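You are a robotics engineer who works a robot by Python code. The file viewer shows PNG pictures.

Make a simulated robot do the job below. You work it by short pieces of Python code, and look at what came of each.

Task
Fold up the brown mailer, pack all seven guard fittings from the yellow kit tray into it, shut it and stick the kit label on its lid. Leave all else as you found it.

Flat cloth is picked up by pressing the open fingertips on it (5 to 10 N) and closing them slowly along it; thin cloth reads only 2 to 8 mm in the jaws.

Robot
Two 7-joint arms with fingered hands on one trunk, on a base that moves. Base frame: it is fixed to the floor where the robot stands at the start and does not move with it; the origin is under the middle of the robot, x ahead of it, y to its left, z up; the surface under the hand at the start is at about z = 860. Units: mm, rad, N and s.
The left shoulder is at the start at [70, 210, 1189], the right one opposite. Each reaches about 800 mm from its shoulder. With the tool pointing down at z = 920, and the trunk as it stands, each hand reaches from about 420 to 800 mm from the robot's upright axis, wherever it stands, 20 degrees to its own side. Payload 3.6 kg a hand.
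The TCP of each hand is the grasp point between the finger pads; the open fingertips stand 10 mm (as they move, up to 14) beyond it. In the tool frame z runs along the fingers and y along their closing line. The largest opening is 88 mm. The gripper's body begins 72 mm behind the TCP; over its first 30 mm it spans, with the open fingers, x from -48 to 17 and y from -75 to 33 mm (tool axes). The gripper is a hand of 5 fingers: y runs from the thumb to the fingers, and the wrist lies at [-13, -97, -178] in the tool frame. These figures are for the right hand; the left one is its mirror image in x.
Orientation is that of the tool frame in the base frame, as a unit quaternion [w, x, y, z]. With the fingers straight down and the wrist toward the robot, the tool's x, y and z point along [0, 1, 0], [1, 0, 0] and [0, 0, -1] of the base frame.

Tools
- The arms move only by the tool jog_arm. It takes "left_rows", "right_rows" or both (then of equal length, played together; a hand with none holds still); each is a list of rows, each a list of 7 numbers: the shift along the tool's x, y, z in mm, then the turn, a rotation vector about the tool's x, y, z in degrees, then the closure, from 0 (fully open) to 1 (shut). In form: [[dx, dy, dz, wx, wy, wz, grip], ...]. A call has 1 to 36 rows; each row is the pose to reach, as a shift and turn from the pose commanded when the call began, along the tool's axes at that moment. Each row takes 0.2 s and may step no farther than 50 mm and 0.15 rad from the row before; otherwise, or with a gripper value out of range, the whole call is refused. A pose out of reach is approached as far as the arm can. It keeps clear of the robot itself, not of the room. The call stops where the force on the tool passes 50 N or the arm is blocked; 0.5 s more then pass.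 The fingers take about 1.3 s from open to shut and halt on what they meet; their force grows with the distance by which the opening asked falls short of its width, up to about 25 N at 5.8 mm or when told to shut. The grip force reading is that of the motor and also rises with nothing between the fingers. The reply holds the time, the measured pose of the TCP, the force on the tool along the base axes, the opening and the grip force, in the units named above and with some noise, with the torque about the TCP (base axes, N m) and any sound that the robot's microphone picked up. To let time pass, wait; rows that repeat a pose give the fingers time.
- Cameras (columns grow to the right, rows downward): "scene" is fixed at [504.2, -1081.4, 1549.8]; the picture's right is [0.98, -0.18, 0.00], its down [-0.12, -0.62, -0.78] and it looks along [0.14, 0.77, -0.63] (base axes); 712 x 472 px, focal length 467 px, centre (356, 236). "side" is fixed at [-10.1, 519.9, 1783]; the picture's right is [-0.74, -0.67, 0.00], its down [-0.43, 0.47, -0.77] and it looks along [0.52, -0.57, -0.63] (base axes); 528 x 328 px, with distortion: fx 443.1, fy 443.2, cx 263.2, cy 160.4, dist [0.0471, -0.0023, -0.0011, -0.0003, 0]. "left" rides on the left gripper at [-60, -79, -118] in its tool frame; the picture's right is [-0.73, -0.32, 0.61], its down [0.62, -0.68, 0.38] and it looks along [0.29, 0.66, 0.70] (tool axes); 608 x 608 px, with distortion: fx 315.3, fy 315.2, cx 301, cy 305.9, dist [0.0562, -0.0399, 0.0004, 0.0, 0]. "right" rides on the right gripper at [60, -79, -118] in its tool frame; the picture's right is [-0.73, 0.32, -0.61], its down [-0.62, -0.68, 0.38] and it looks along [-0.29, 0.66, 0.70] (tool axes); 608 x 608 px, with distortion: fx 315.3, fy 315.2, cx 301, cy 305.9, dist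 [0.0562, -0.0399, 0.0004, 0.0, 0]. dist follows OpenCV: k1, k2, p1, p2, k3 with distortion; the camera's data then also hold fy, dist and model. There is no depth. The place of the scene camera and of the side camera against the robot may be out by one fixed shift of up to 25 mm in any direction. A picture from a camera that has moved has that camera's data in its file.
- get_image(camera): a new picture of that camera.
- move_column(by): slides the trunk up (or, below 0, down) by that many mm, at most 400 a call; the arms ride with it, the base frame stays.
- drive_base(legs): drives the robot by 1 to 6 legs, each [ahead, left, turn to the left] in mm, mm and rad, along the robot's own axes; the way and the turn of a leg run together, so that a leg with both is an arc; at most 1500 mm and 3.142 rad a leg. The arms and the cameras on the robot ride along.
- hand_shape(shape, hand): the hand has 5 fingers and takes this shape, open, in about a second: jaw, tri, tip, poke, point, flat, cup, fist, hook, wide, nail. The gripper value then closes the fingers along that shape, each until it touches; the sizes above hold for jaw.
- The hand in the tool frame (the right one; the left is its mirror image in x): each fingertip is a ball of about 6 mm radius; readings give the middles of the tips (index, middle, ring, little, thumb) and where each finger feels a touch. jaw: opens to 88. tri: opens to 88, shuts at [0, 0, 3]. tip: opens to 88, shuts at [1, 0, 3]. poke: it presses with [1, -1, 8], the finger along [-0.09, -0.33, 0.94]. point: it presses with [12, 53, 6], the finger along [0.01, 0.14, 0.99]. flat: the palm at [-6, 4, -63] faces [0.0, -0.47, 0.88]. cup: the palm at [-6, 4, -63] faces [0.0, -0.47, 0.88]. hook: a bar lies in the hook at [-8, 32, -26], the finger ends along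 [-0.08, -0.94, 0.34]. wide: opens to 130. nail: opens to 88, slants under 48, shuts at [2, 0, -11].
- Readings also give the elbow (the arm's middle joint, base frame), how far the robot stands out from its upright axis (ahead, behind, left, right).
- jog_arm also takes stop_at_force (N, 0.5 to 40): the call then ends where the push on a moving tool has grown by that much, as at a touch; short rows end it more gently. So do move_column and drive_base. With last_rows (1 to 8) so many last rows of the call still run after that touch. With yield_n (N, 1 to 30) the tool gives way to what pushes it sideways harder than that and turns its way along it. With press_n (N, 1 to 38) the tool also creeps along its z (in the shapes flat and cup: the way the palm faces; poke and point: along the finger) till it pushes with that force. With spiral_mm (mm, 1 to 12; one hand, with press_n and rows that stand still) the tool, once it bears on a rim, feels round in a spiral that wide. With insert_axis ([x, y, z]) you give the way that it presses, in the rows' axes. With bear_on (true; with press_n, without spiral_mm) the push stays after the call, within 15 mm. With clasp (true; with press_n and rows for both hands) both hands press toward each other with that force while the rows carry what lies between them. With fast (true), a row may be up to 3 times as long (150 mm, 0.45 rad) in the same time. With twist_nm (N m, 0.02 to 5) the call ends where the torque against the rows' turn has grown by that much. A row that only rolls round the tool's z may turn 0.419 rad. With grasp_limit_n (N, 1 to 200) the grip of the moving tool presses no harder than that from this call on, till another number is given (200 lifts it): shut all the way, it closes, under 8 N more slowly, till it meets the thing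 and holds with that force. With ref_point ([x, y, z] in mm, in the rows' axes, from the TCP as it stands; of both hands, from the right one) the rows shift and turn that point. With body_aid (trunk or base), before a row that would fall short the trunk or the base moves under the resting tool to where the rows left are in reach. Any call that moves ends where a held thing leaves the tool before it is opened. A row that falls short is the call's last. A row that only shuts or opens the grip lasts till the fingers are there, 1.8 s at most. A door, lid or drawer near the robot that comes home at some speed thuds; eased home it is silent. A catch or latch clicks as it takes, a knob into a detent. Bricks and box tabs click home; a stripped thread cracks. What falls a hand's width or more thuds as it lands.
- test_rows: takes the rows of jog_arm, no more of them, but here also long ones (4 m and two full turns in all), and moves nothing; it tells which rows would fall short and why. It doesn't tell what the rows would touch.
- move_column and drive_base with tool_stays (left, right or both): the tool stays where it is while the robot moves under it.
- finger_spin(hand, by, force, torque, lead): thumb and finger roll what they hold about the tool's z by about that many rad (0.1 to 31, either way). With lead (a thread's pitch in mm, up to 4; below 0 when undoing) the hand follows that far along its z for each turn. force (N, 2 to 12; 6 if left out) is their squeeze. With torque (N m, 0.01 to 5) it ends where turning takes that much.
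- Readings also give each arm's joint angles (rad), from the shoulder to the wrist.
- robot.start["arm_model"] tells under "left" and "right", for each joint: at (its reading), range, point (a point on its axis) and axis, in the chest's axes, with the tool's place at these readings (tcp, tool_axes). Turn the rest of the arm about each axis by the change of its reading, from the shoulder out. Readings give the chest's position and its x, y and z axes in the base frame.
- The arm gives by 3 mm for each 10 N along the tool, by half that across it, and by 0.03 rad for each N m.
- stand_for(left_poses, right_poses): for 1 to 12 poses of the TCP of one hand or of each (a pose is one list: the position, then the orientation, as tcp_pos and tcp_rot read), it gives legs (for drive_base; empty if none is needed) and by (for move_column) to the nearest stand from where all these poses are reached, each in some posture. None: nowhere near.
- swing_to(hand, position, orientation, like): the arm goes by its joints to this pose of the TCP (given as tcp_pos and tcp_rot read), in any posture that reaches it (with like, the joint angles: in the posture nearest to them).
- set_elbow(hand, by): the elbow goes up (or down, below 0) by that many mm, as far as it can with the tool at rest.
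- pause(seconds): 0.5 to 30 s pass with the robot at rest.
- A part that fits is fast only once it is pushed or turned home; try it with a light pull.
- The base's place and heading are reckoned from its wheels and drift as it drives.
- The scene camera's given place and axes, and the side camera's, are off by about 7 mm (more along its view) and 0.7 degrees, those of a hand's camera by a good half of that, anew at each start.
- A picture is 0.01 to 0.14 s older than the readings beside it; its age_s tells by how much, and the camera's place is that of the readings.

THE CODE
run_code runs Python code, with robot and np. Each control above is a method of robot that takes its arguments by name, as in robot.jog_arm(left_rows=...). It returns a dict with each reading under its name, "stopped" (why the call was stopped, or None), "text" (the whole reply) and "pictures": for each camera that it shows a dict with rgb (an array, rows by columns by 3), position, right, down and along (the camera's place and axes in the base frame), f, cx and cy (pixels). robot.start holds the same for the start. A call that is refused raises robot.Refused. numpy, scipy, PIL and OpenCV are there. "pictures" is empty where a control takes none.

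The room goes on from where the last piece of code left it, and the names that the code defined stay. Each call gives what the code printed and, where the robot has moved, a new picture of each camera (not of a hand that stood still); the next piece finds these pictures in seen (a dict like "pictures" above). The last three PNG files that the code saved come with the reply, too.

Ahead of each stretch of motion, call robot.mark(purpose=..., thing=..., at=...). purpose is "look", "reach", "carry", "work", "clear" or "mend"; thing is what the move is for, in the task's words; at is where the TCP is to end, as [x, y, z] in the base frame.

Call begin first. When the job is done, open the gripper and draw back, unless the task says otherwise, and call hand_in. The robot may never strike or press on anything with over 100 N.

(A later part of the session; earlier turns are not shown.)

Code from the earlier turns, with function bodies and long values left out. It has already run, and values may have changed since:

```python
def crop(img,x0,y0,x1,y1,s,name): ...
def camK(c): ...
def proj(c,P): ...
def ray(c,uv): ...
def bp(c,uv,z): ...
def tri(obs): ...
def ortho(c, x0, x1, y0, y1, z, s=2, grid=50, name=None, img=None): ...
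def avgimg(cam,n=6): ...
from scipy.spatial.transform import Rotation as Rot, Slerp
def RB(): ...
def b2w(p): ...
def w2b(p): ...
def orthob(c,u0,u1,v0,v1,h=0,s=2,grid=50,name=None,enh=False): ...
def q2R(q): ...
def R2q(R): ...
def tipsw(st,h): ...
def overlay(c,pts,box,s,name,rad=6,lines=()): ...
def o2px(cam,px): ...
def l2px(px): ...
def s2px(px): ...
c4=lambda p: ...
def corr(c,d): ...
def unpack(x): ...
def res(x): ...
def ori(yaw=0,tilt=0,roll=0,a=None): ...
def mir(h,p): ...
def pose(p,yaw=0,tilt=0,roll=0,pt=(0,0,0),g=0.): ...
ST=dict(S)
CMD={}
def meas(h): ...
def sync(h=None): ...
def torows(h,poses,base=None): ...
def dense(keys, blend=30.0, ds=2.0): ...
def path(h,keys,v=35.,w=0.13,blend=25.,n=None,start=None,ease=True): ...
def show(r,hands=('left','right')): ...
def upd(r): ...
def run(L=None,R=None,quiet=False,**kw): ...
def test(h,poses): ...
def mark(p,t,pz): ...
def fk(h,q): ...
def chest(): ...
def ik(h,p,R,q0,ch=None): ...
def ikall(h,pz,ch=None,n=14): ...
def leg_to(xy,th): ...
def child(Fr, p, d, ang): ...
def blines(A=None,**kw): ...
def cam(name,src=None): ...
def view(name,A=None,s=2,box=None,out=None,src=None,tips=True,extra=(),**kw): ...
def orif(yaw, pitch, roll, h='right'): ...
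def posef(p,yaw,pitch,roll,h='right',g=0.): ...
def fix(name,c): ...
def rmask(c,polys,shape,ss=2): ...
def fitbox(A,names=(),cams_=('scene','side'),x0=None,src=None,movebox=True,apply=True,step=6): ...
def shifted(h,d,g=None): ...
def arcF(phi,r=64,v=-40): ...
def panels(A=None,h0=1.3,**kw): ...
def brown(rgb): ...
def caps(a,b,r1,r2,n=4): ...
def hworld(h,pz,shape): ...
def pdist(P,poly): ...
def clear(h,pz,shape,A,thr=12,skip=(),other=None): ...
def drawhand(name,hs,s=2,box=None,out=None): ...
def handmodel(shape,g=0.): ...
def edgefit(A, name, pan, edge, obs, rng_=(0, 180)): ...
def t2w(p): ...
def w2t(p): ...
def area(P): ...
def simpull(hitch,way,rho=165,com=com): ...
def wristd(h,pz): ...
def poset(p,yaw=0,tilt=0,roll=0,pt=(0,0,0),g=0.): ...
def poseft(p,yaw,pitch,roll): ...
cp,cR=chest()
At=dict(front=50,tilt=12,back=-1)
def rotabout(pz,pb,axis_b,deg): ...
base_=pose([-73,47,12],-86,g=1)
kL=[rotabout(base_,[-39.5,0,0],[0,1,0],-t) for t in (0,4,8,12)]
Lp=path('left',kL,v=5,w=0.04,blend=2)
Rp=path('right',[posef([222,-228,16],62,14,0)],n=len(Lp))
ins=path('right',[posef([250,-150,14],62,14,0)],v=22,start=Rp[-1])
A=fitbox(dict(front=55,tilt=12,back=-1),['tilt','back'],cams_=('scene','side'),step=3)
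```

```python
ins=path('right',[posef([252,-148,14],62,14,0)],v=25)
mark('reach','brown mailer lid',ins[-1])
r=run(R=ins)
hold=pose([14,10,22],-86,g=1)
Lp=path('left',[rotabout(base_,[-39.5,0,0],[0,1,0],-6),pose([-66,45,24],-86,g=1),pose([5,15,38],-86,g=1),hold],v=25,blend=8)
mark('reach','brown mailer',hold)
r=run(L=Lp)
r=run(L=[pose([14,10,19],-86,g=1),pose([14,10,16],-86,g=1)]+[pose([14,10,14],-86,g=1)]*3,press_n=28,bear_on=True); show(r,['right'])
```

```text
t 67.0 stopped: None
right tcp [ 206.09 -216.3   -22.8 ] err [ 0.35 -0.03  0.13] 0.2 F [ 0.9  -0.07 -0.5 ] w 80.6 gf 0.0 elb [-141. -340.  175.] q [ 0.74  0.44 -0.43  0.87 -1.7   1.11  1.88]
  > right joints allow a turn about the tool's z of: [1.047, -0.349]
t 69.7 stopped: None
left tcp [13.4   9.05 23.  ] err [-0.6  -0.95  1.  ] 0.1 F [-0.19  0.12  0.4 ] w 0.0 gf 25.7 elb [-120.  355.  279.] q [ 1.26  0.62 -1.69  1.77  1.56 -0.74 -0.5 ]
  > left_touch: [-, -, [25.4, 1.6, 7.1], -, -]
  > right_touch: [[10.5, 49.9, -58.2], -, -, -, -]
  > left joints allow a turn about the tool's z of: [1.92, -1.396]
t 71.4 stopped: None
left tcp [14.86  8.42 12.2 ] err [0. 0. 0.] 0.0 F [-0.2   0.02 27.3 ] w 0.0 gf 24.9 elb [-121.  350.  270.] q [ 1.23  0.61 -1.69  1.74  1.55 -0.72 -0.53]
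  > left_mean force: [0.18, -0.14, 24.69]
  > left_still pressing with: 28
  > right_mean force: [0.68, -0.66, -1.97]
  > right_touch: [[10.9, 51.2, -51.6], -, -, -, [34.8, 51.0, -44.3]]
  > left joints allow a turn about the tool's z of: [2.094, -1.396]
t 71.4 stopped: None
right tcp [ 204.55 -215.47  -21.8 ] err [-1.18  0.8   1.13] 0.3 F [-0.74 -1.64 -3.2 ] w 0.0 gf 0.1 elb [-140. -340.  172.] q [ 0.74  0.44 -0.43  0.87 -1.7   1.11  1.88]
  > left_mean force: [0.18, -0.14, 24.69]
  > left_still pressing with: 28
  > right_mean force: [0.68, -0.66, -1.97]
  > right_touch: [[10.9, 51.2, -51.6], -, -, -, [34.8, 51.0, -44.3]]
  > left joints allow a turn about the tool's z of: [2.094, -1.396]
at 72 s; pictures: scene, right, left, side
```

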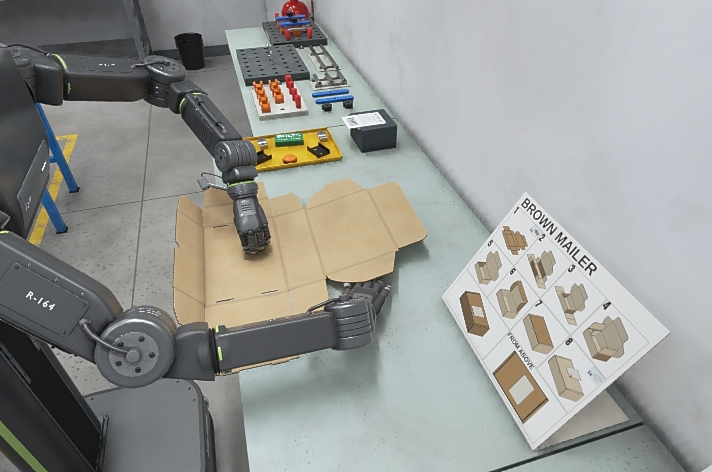

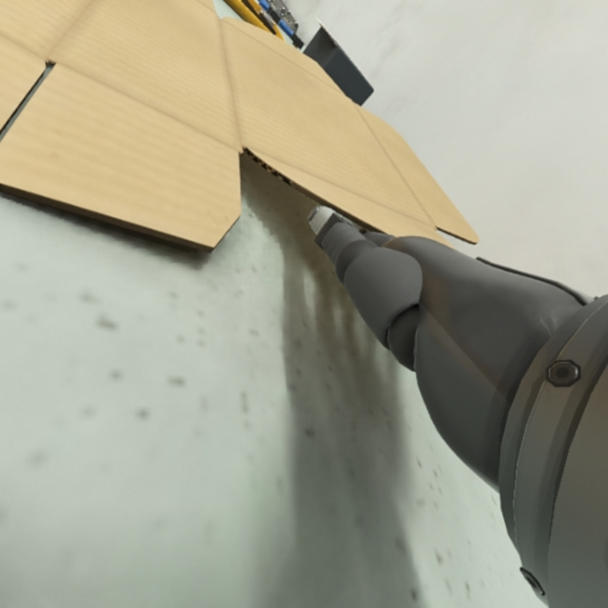

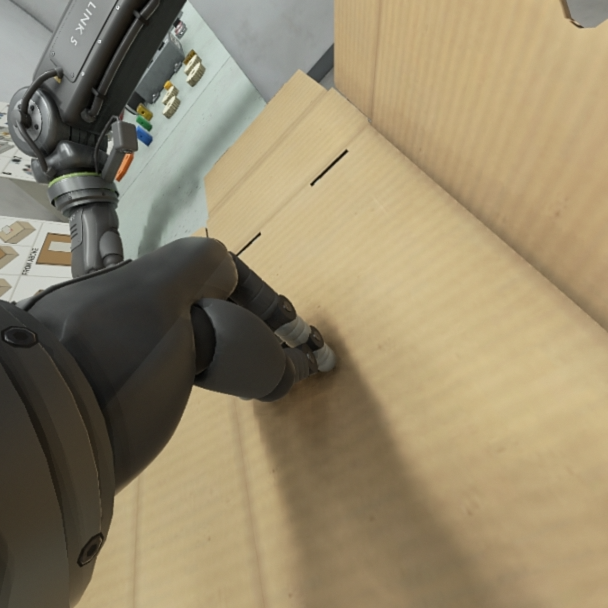

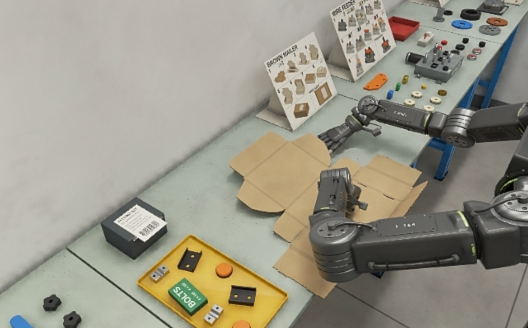

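```python
A=fitbox(dict(front=55,tilt=0,back=11),['back'],cams_=('scene','side'),step=3)
def solve_contact(h,mk,shape,A,targets,lo=-30,hi=70):
    PN=panels(A)
    def dmin(s):
        W=hworld(h,mk(s),shape); return min((float((pdist(P,PN[t])-r-1.1).min()),k,t) for k,(P,r) in W.items() for t in targets)
    s=hi
    for i in range(25):
        d=dmin(s)
        if d[0]<0.15 or s<lo: break
        s-=max(d[0]*0.95,0.1)
    return mk(s),s,d
def backpose(phi,r=168,v=-146):
    yaw=np.interp(phi,[0,60,120,175],[62,68,72,72]); pit=np.interp(phi,[0,45,90,175],[14,10,14,26]); roll=np.interp(phi,[10,50,90,125,175],[0,30,55,45,0])
    a=np.radians(phi); e=np.array([np.cos(a),0,np.sin(a)]); n=np.array([np.sin(a),0,-np.cos(a)])
    return solve_contact('right',lambda s:posef(np.array([82,v,1.3])+r*e+s*n,yaw,pit,roll),'flat',dict(front=55,back=phi),['wR','lid'],hi=90)
HL=hworld('left',(*meas('left'),1.),'jaw')
for phi in (12,25,40,55,70,85,95):
    pz,s,d=backpose(phi); print(phi,round(s),d[1:],clear('right',pz,'flat',dict(front=55,back=phi),skip=('wR',),other=HL),'L:',clear('left',(*meas('left'),1.),'jaw',dict(back=phi),skip=('base','table')))
view('scene',A,box=(130,130,450,390),s=4);
```

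```text
fit [-0.17 -1.    0.72 11.7 ] box in table frame [-145.29    6.16    0.  ] -1.56 edge -37.5
12 30 ('thumb', 'wR') [(1, 'middle', 'table'), (3, 'index', 'table'), (4, 'ring', 'table'), (8, 'little', 'table'), (9, 'thumb', 'table')] L: []
25 34 ('thumb', 'wR') [] L: []
40 39 ('thumb', 'wR') [] L: []
55 43 ('thumb', 'wR') [] L: []
70 48 ('thumb', 'wR') [] L: []
85 51 ('thumb', 'wR') [] L: []
95 54 ('thumb', 'wR') [] L: [(-6, 'wrist', 'lid'), (-6, 'wrist', 'wL'), (5, 'flange', 'lid'), (9, 'palm', 'back'), (9, 'palm', 'lid'), (10, 'little', 'back'), (11, 'little', 'lid')]
at 72 s; pictures: scene.png
```

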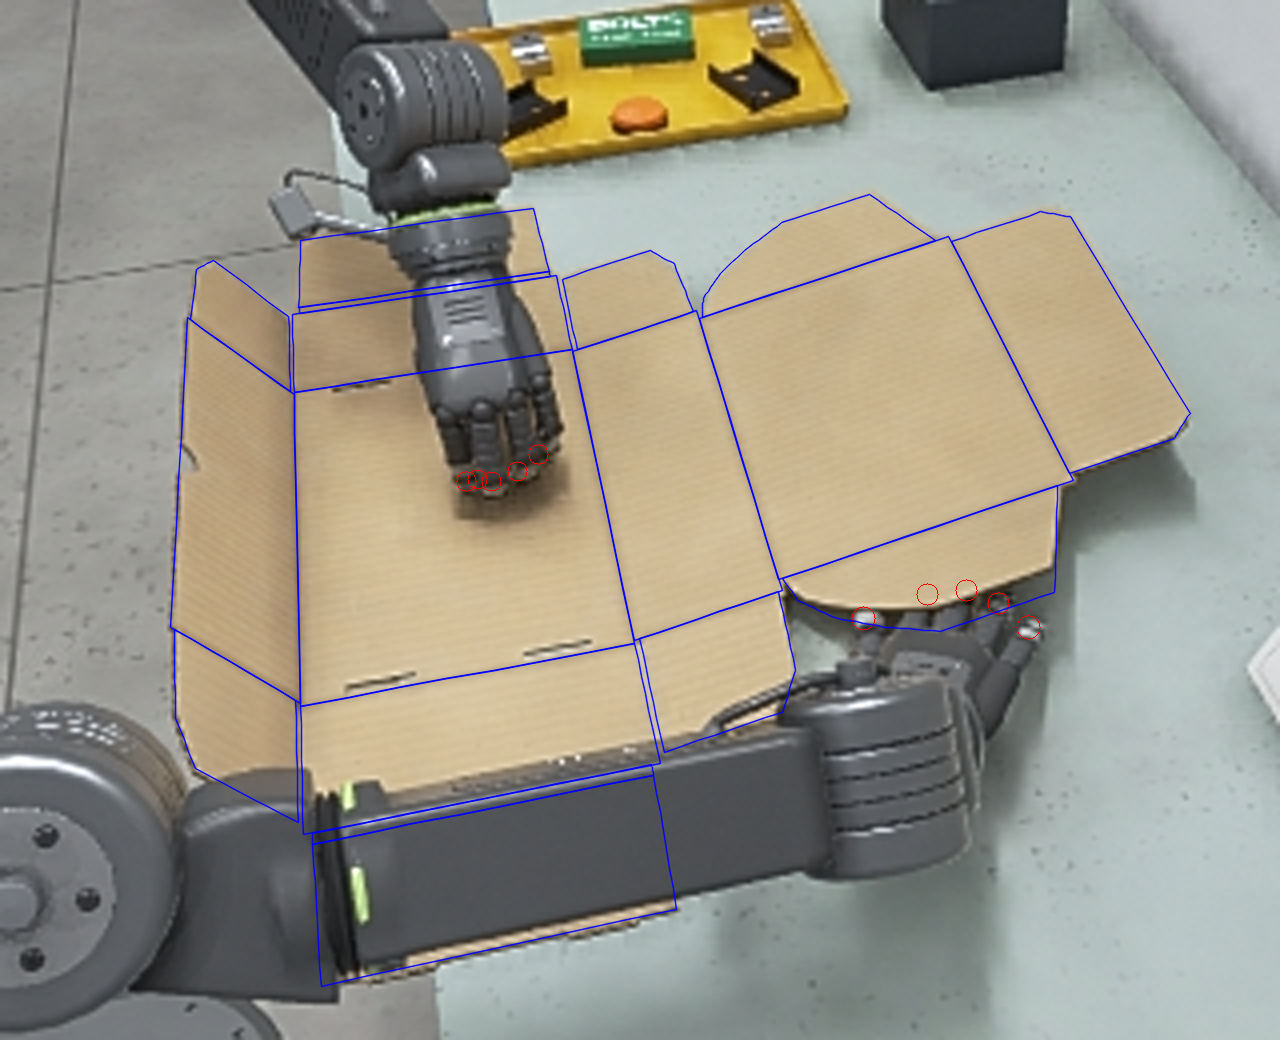

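```python
def backpose(phi,r=170,v=-90):
    yaw=np.interp(phi,[12,45,90,130,175],[63,76,82,80,76]); pit=np.interp(phi,[0,45,90,130,175],[14,6,6,16,26]); roll=np.interp(phi,[12,50,90,125,175],[0,42,75,55,0])
    a=np.radians(phi); e=np.array([np.cos(a),0,np.sin(a)]); n=np.array([np.sin(a),0,-np.cos(a)])
    return solve_contact('right',lambda s:posef(np.array([82,v,1.3])+r*e+s*n,yaw,pit,roll),'flat',dict(front=55,back=phi),['lid'],hi=90)
def wingneed(pz,phi):
    W=hworld('right',pz,'flat')
    for w in range(0,90,4):
        P_=panels(dict(back=phi,wR=w))['wR']
        if min((pdist(P,P_)-r-1.1).min() for P,r in W.values())>0 : 
            n=np.cross(P_[1]-P_[0],P_[2]-P_[0])
            ok=all(min((pdist(P,panels(dict(back=phi,wR=w2))['wR'])-r-1.1).min() for P,r in W.values())>0 for w2 in (w+12,w+24))
            if ok: return w
BP={}
for phi in (16,25,35,45,55,65,75,87,100,115,130,145,160,172):
    pz,s,d=backpose(phi); BP[phi]=pz
    print(phi,round(s),d[1:],'wing',wingneed(pz,phi),'reach',round(wristd('right',pz)),clear('right',pz,'flat',dict(front=55,back=phi),skip=('wR','lid'),other=HL if phi<90 else None))
test('right',list(BP.values()))
```

```text
16 32 ('thumb', 'lid') wing 48 reach 572 [(12, 'middle', 'table')]
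25 30 ('thumb', 'lid') wing 32 reach 561 []
35 27 ('thumb', 'lid') wing 36 reach 545 []
45 21 ('index', 'lid') wing 36 reach 526 []
55 21 ('index', 'lid') wing 32 reach 500 []
65 21 ('index', 'lid') wing 28 reach 473 []
75 20 ('index', 'lid') wing 28 reach 447 []
87 19 ('index', 'lid') wing 24 reach 416 []
100 22 ('index', 'lid') wing 40 reach 379 []
115 25 ('index', 'lid') wing 56 reach 336 []
130 26 ('index', 'lid') wing 60 reach 301 []
145 23 ('index', 'lid') wing 64 reach 279 []
160 15 ('index', 'lid') wing 48 reach 276 [(6, 'thumb', 'front'), (7, 'thumb', 'eFR')]
172 7 ('index', 'lid') wing 0 reach 292 [(-7, 'index', 'front'), (-5, 'index', 'eFR'), (-4, 'palm', 'eFR'), (8, 'middle', 'front'), (9, 'middle', 'eFR'), (9, 'thumb', 'eFR'), (10, 'thumb', 'front')]
every row is in reach
right fingertips at the last pose, as now bent (base frame): [[300.0, -411.0, 892.0], [320.0, -404.0, 891.0], [337.0, -413.0, 895.0], [353.0, -434.0, 906.0], [271.0, -440.0, 909.0]]
at 72 s; pictures: scene, side
```

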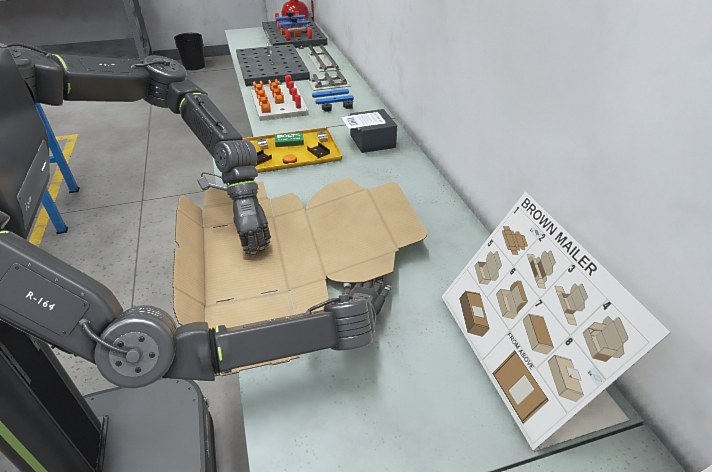

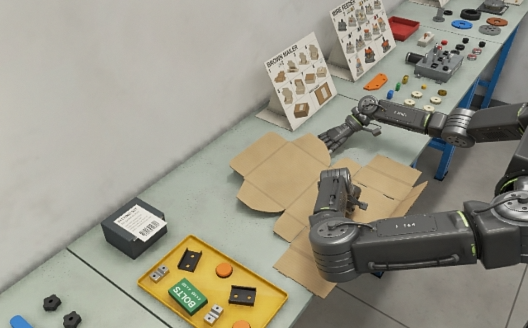

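```python
keys=[posef([255,-122,26],63,14,2)]+[BP[p] for p in (25,35,45,55,65,75)]+[backpose(80)[0]]
Rp=path('right',keys,v=20,w=0.12,blend=12)
mark('work','brown mailer back wall',Rp[-1])
r=run(R=Rp); show(r,['left'])
```

```text
t 74.8 stopped: None
right tcp [ 162.95 -166.8   143.9 ] err [-3.31  3.31  1.06] 0.4 F [ 1.09 -1.3  -0.2 ] w 0.0 gf 0.2 elb [-228. -386.  133.] q [ 0.37  0.59 -0.23  1.75 -1.62  0.91  1.09]
  > left_still pressing with: 28
  > right_touch: [-, [-6.8, 64.2, -47.2], -, -, [36.3, 50.9, -44.5]]
  > right joints allow a turn about the tool's z of: [1.745, -2.967]
t 74.8 stopped: None
left tcp [15.34  9.15 12.1 ] err [ 0.28 -0.23 -0.1 ] 0.1 F [-0.58  0.25 26.5 ] w 0.0 gf 25.3 elb [-119.  356.  271.] q [ 1.23  0.61 -1.69  1.73  1.56 -0.72 -0.53]
  > left_still pressing with: 28
  > right_touch: [-, [-6.8, 64.2, -47.2], -, -, [36.3, 50.9, -44.5]]
  > right joints allow a turn about the tool's z of: [1.745, -2.967]
at 75 s; pictures: scene, right, side
```

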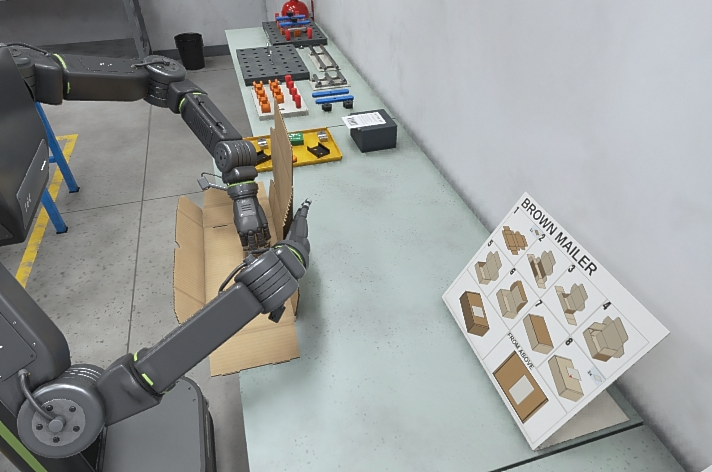

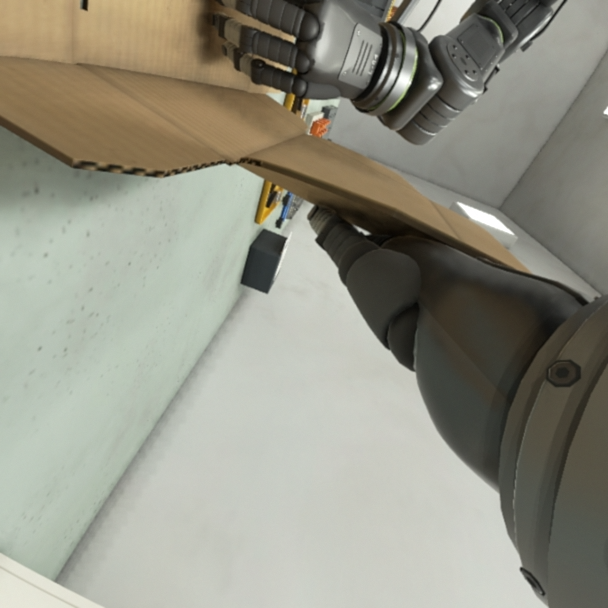

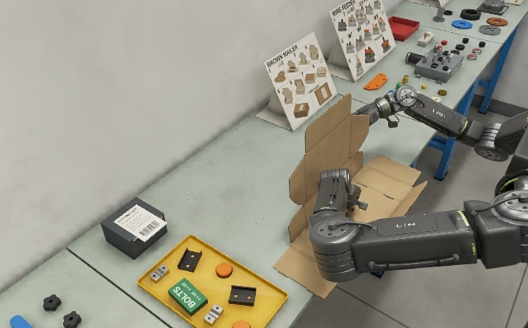

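```python
A=fitbox(dict(front=55,back=82,lid=0,wR=25),['back','lid','wR'],cams_=('scene','side'),step=4)
view('scene',A,box=(130,80,450,390),s=3.5);view('side',A,box=(200,100,480,320),s=4);
```

```text
fit [ 0.32  0.89  0.35 82.37  0.91 25.54] box in table frame [-144.95    7.04    0.  ] -1.48 edge -37.9
at 75 s; pictures: scene.png, side.png
```

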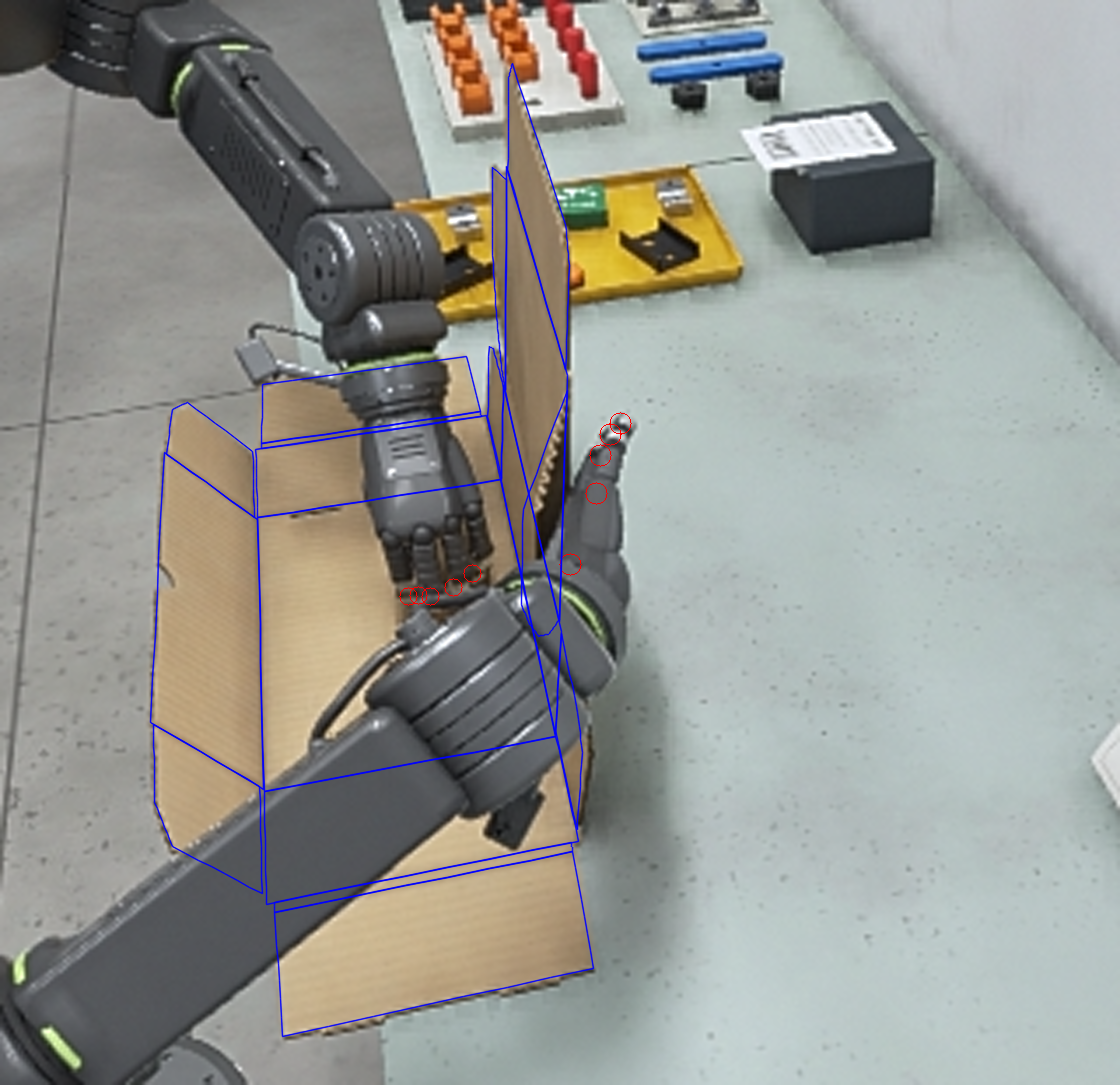

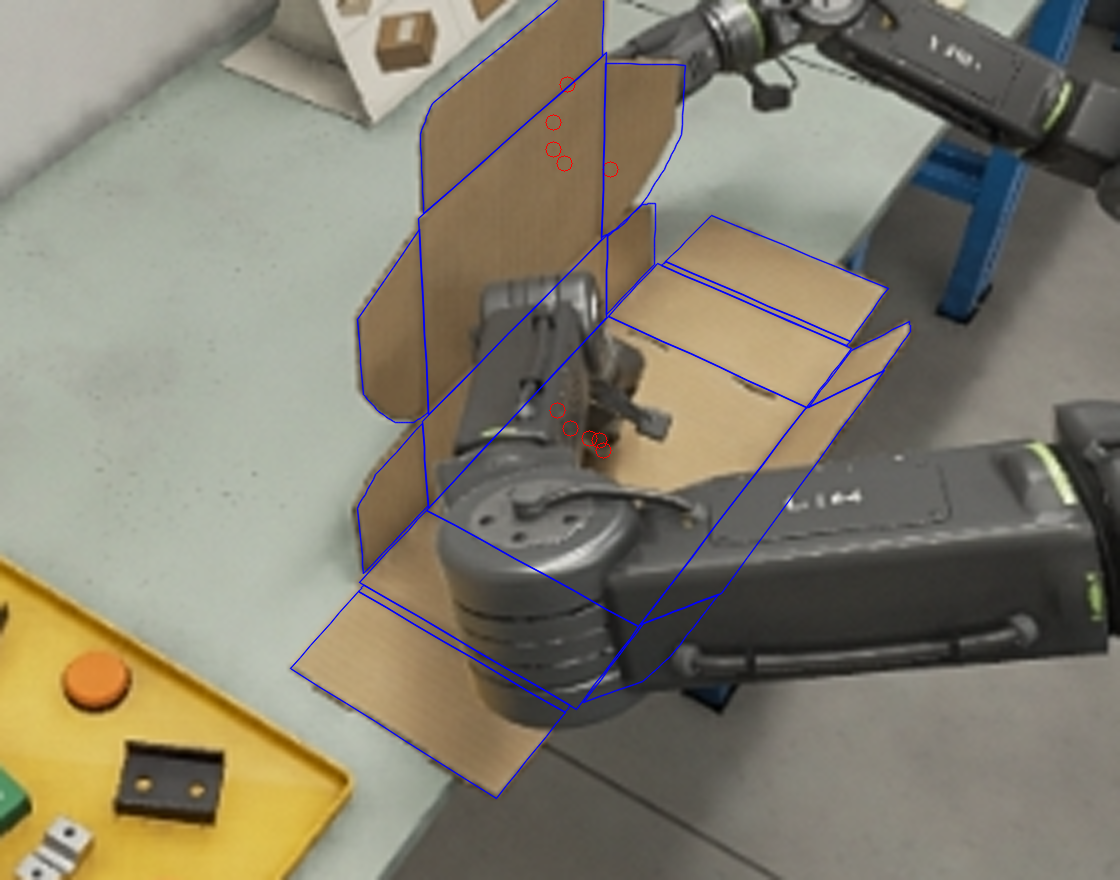

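```python
sync('right')
Rp=path('right',[BP[p] for p in (65,55,45,35)],v=35,w=0.14,blend=12)
mark('work','brown mailer back wall',Rp[-1])
r=run(R=Rp)
CMD['left']=(meas('left')[0]+[0,0,-9.],meas('left')[1])
h2=pose([40,262,17],-65,g=1)
Lp=path('left',[pose([14,15,30],-86,g=1),pose([15,200,40],-70,g=1),pose([38,260,34],-65,g=1),h2],v=45,blend=14)
test('left',Lp)
mark('reach','brown mailer',h2)
r=run(L=Lp)
r=run(L=[pose([40,262,14],-65,g=1)]*4,press_n=32,bear_on=True); show(r,['right'])
```

```text
t 76.9 stopped: None
right tcp [ 227.95 -172.19   32.8 ] err [ 0.61 -2.5  -0.24] 0.4 F [ 0.93 -0.78 -1.2 ] w 0.0 gf 0.0 elb [-145. -336.  166.] q [ 0.7   0.42 -0.41  1.07 -1.66  1.04  1.5 ]
  > left_still pressing with: 28
  > right joints allow a turn about the tool's z of: [1.222, -4.363]
every row is in reach
left fingertips at the last pose, as now bent (base frame): [[409.0, -42.0, 873.0], [423.0, -40.0, 873.0], [435.0, -32.0, 875.0], [447.0, -27.0, 885.0], [416.0, -43.0, 875.0]]
t 79.8 stopped: None
left tcp [ 39.22 267.52  13.2 ] err [-0.78  5.52 -3.8 ] 0.5 F [ 0.04  0.4  -0.3 ] w 0.0 gf 25.1 elb [-238.  471.  305.] q [ 1.19  1.17 -1.62  1.68  1.91 -0.72 -0.93]
  > left joints allow a turn about the tool's z of: [1.571, -0.349]
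t 80.7 stopped: None
left tcp [ 40.41 266.21   9.8 ] err [0. 0. 0.] 0.0 F [-1.08  0.3  29.3 ] w 0.0 gf 24.5 elb [-238.  467.  301.] q [ 1.17  1.16 -1.61  1.66  1.91 -0.71 -0.95]
  > left_mean force: [-0.87, 0.54, 20.69]
  > left_still pressing with: 32
  > right_mean force: [0.65, -0.16, -0.78]
  > left joints allow a turn about the tool's z of: [1.745, -0.349]
t 80.7 stopped: None
right tcp [ 225.78 -171.8    33.1 ] err [-1.57 -2.1   0.06] 0.4 F [ 0.98 -0.29 -0.5 ] w 0.0 gf 0.0 elb [-146. -335.  161.] q [ 0.7   0.42 -0.42  1.07 -1.66  1.04  1.51]
  > left_mean force: [-0.87, 0.54, 20.69]
  > left_still pressing with: 32
  > right_mean force: [0.65, -0.16, -0.78]
  > left joints allow a turn about the tool's z of: [1.745, -0.349]
at 81 s; pictures: scene, right, left, side
```

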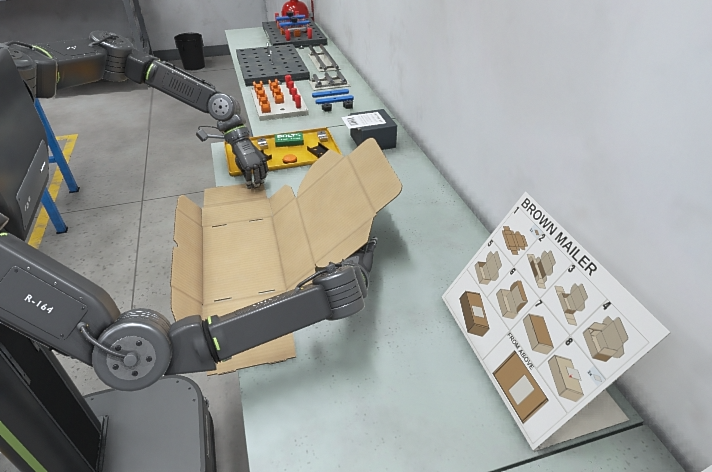

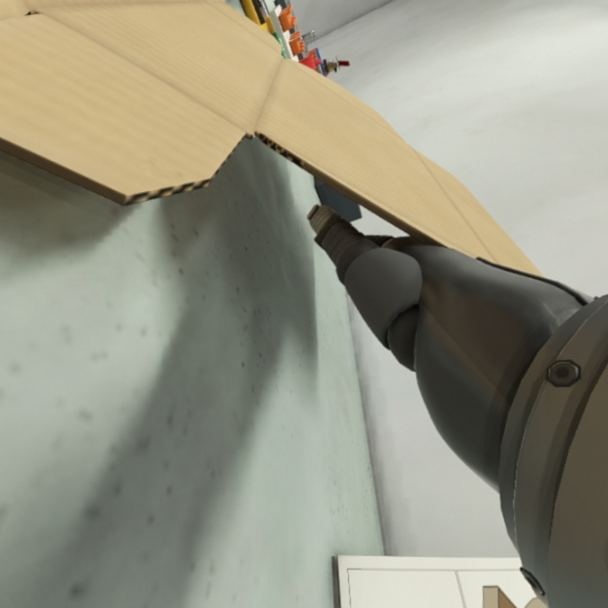

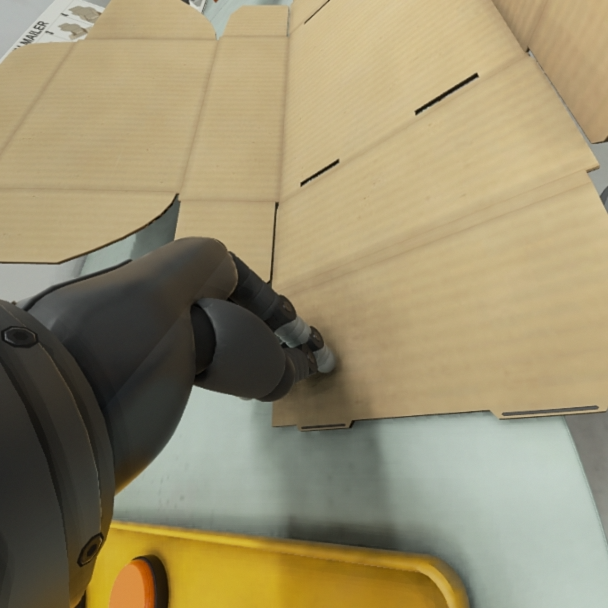

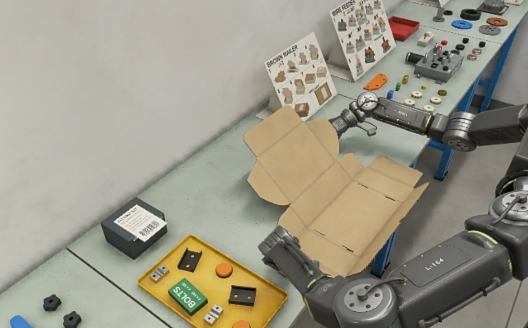

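```python
A=fitbox(dict(front=55,back=38,lid=0,wR=20),['back','wR'],cams_=('scene','side'),step=4)
view('scene',A,box=(130,80,450,390),s=3.5)
HL=hworld('left',(*meas('left'),1.),'jaw')
def backpose(phi,r=None,v=-85):
    r=np.interp(phi,[90,130,175],[170,150,118])
    yaw=np.interp(phi,[12,45,90,130,175],[63,76,82,86,84]); pit=np.interp(phi,[0,45,90,130,175],[14,6,10,30,34]); roll=np.interp(phi,[12,50,90,125,175],[0,42,65,45,5])
    a=np.radians(phi); e=np.array([np.cos(a),0,np.sin(a)]); n=np.array([np.sin(a),0,-np.cos(a)])
    return solve_contact('right',lambda s:posef(np.array([82,v,1.3])+r*e+s*n,yaw,pit,roll),'flat',dict(front=55,back=phi),['lid'],hi=90)
BP2={}
for phi in (45,60,75,90,105,120,135,150,162,172):
    pz,s,d=backpose(phi); BP2[phi]=pz
    print(phi,round(s),d[1:],'wing',wingneed(pz,phi),'reach',round(wristd('right',pz)),clear('right',pz,'flat',dict(front=55,back=phi),skip=('wR','lid'),other=HL),clear('left',(*meas('left'),1.),'jaw',dict(front=55,back=phi),skip=('iL','table')))
test('right',list(BP2.values()))
```

```text
fit [-3.38  2.42 -2.39 38.17 14.45] box in table frame [-148.26    9.55    0.  ] -2.07 edge -34.4
45 24 ('thumb', 'lid') wing 36 reach 523 [] []
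60 22 ('index', 'lid') wing 52 reach 481 [] []
75 23 ('index', 'lid') wing 48 reach 441 [] []
90 23 ('index', 'lid') wing 44 reach 400 [] []
105 25 ('index', 'lid') wing 52 reach 362 [] []
120 25 ('index', 'lid') wing 52 reach 332 [] []
135 23 ('index', 'lid') wing 44 reach 312 [] []
150 18 ('index', 'lid') wing 28 reach 309 [] []
162 12 ('index', 'lid') wing 0 reach 318 [] []
172 7 ('index', 'lid') wing 0 reach 334 [] []
every row is in reach
right fingertips at the last pose, as now bent (base frame): [[351.0, -405.0, 883.0], [368.0, -394.0, 883.0], [386.0, -399.0, 890.0], [404.0, -415.0, 904.0], [324.0, -434.0, 905.0]]
at 81 s; pictures: scene, side, scene.png
```

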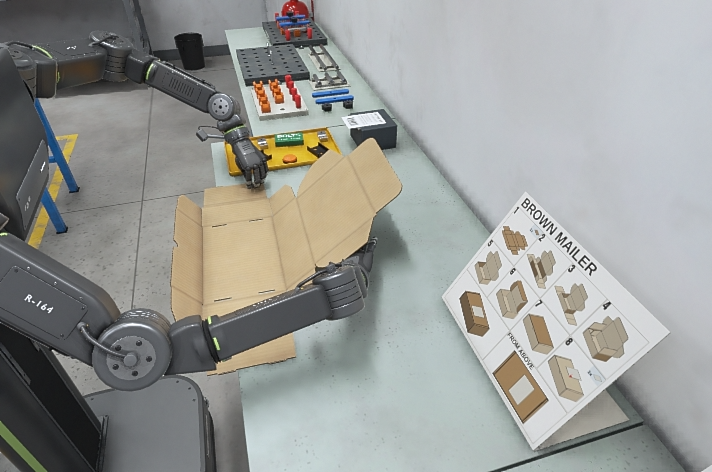

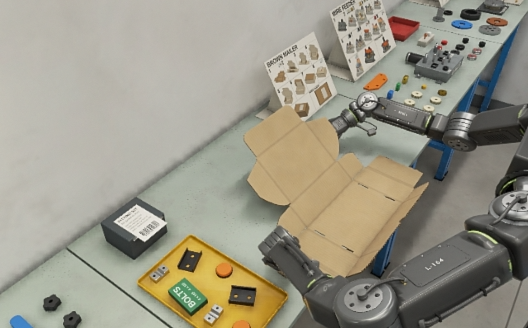

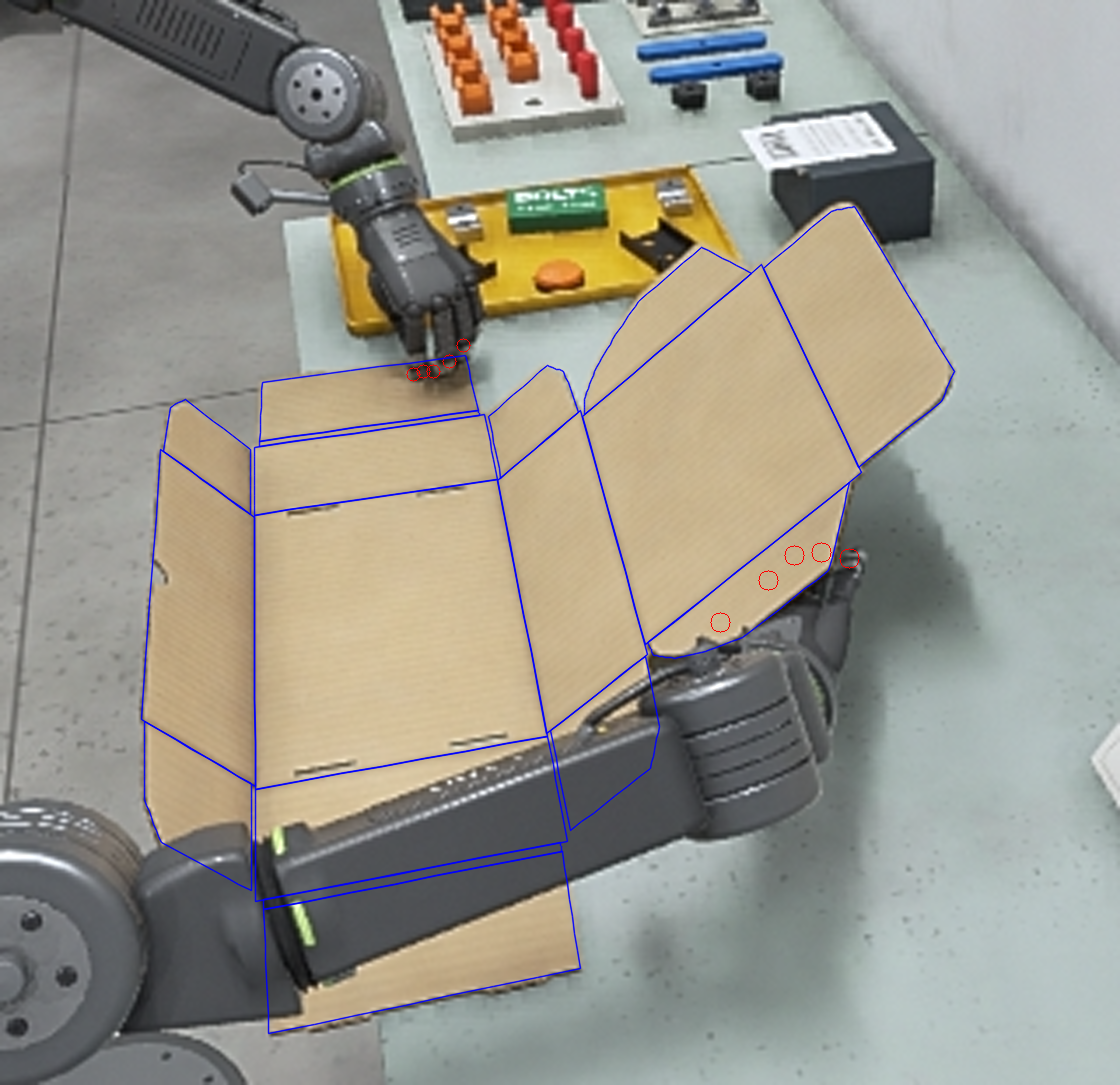

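```python
sync('right')
keys=[BP[p] for p in (45,55,65,75,87)]+[BP2[p] for p in (105,120,135,150,162,172)]
Rp=path('right',keys,v=26,w=0.13,blend=14)
mark('work','brown mailer back wall',Rp[-1])
r=run(R=Rp); show(r,['left'])
```

```text
t 84.9 stopped: None
right tcp [ -45.73 -175.28   29.6 ] err [ 1.01 -0.88 12.43] 5.5 F [  0.23 -16.47  27.6 ] w 0.0 gf 0.1 elb [-259. -474.  194.] q [ 0.31  0.98 -0.65  2.17 -1.87  1.11  2.41]
  > left_still pressing with: 32
  > right_touch: [[6.3, 84.9, -24.8], [-8.3, 96.8, -21.2], [-27.2, 84.4, -19.3], -, -]
  > right joints allow a turn about the tool's z of: [0.873, -3.665]
t 84.9 stopped: None
left tcp [ 41.84 262.87  11.1 ] err [ 0.8  -1.37  1.3 ] 0.5 F [ 2.34  5.64 31.4 ] w 0.0 gf 24.7 elb [-237.  461.  306.] q [ 1.16  1.15 -1.61  1.65  1.92 -0.71 -0.96]
  > left_still pressing with: 32
  > right_touch: [[6.3, 84.9, -24.8], [-8.3, 96.8, -21.2], [-27.2, 84.4, -19.3], -, -]
  > right joints allow a turn about the tool's z of: [0.873, -3.665]
at 85 s; pictures: scene, right, side
```

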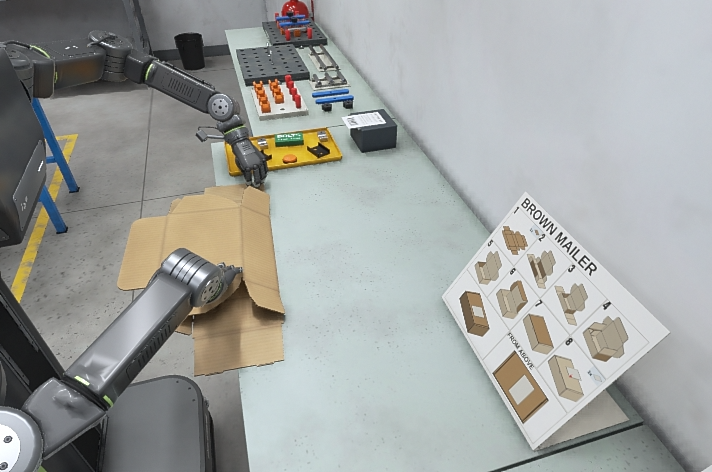

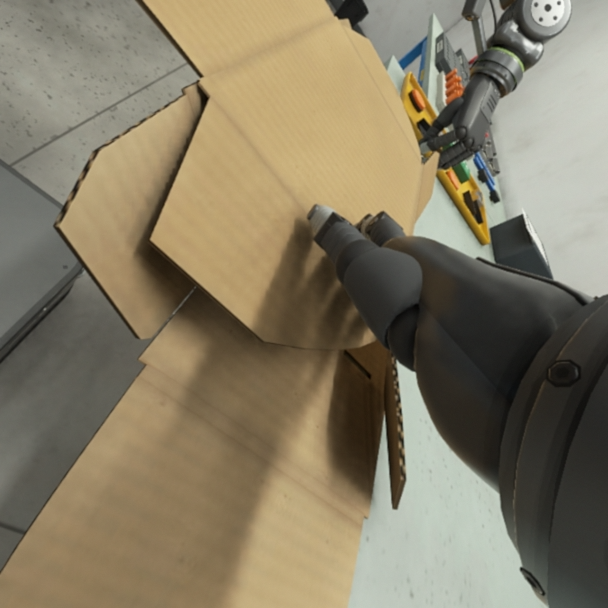

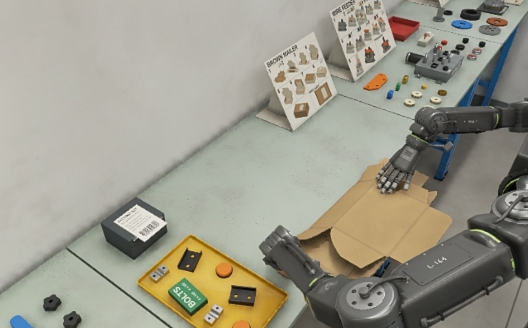

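```python
A=fitbox(dict(front=35,back=171,lid=-3,wR=15),['back','lid','front'],cams_=('scene','side'),step=3)
view('scene',A,box=(100,130,400,390),s=4);view('left',A,s=1.5);view('right',A,s=1.5);
```

```text
fit [ -8.67   0.41  -9.09 171.23  -3.97  44.55] box in table frame [-156.92   10.27    0.  ] -4.35 edge -25.2
at 85 s; pictures: scene.png, left.png, right.png
```

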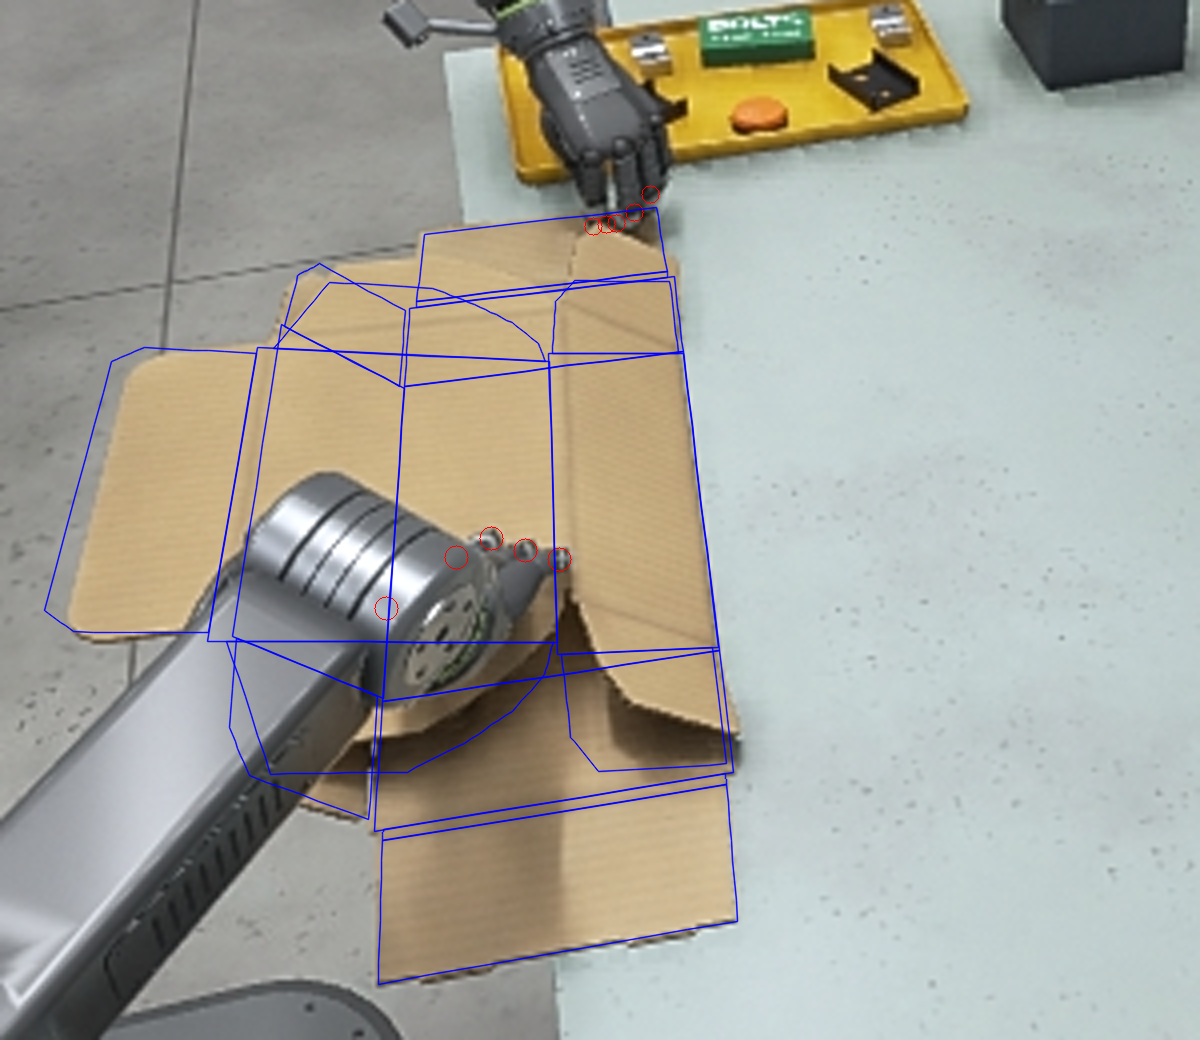

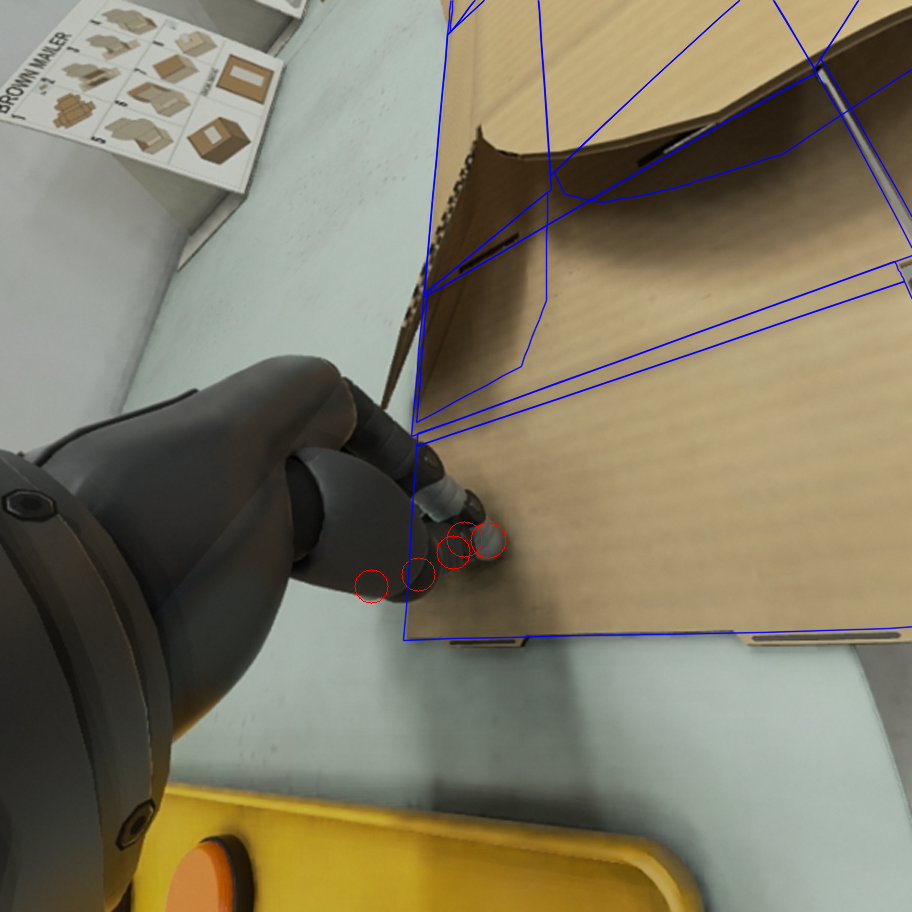

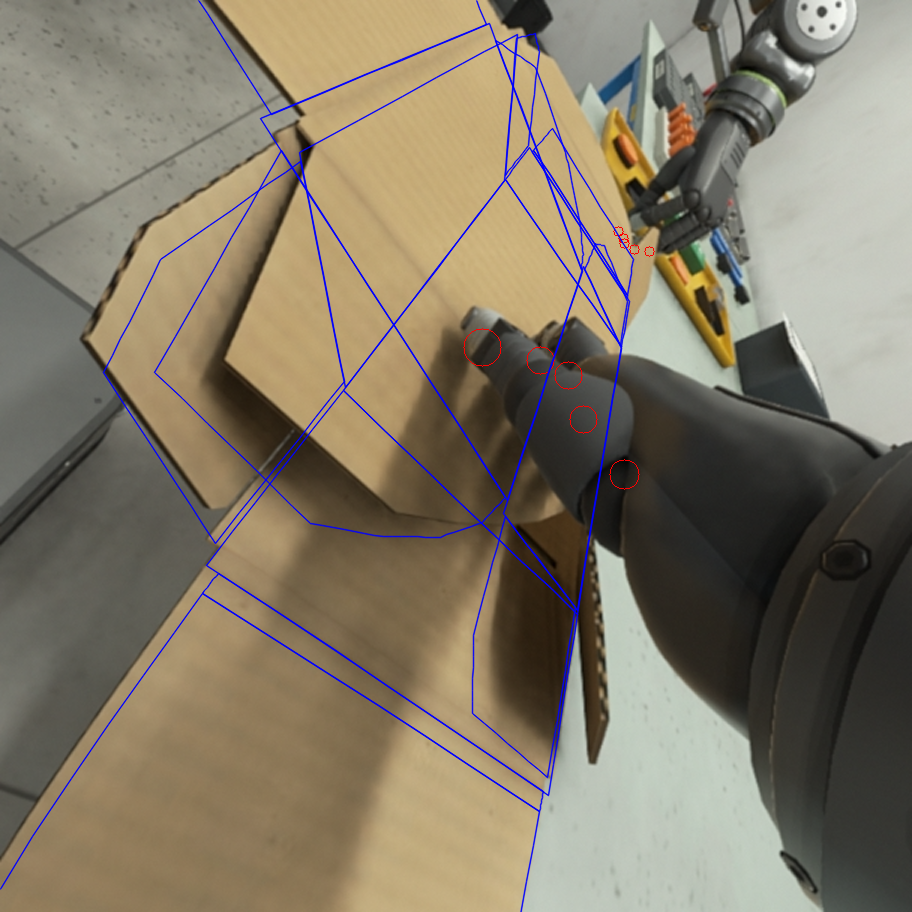

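```python
A=fitbox(dict(front=45,back=140,lid=38,wR=12,eBL=0,eBR=0),['back','lid','front'],cams_=('scene','side','left'),step=4)
A=fitbox(A,['back','lid','front','eBL','eBR'],cams_=('scene','side','left'),step=3,movebox=False)
view('scene',A,box=(100,130,400,390),s=4);view('left',A,s=1.5);view('right',A,s=1.5);
print(w2b(tipsw(ST,'right')))
```

```text
fit [ -1.05   0.57  -0.63 143.32  34.57  40.62] box in table frame [-157.92   10.92    0.  ] -4.5 edge -24.1
fit [143.29  34.58  40.48   0.17   0.89] box in table frame [-157.92   10.92    0.  ] -4.5 edge -24.1
[[ -35.99  -91.71   55.36]
 [ -19.66  -81.56   55.58]
 [  -3.19  -92.92   54.63]
 [  14.38 -114.09   65.3 ]
 [ -65.85 -129.78   63.93]]
at 85 s; pictures: scene.png, left.png, right.png
```

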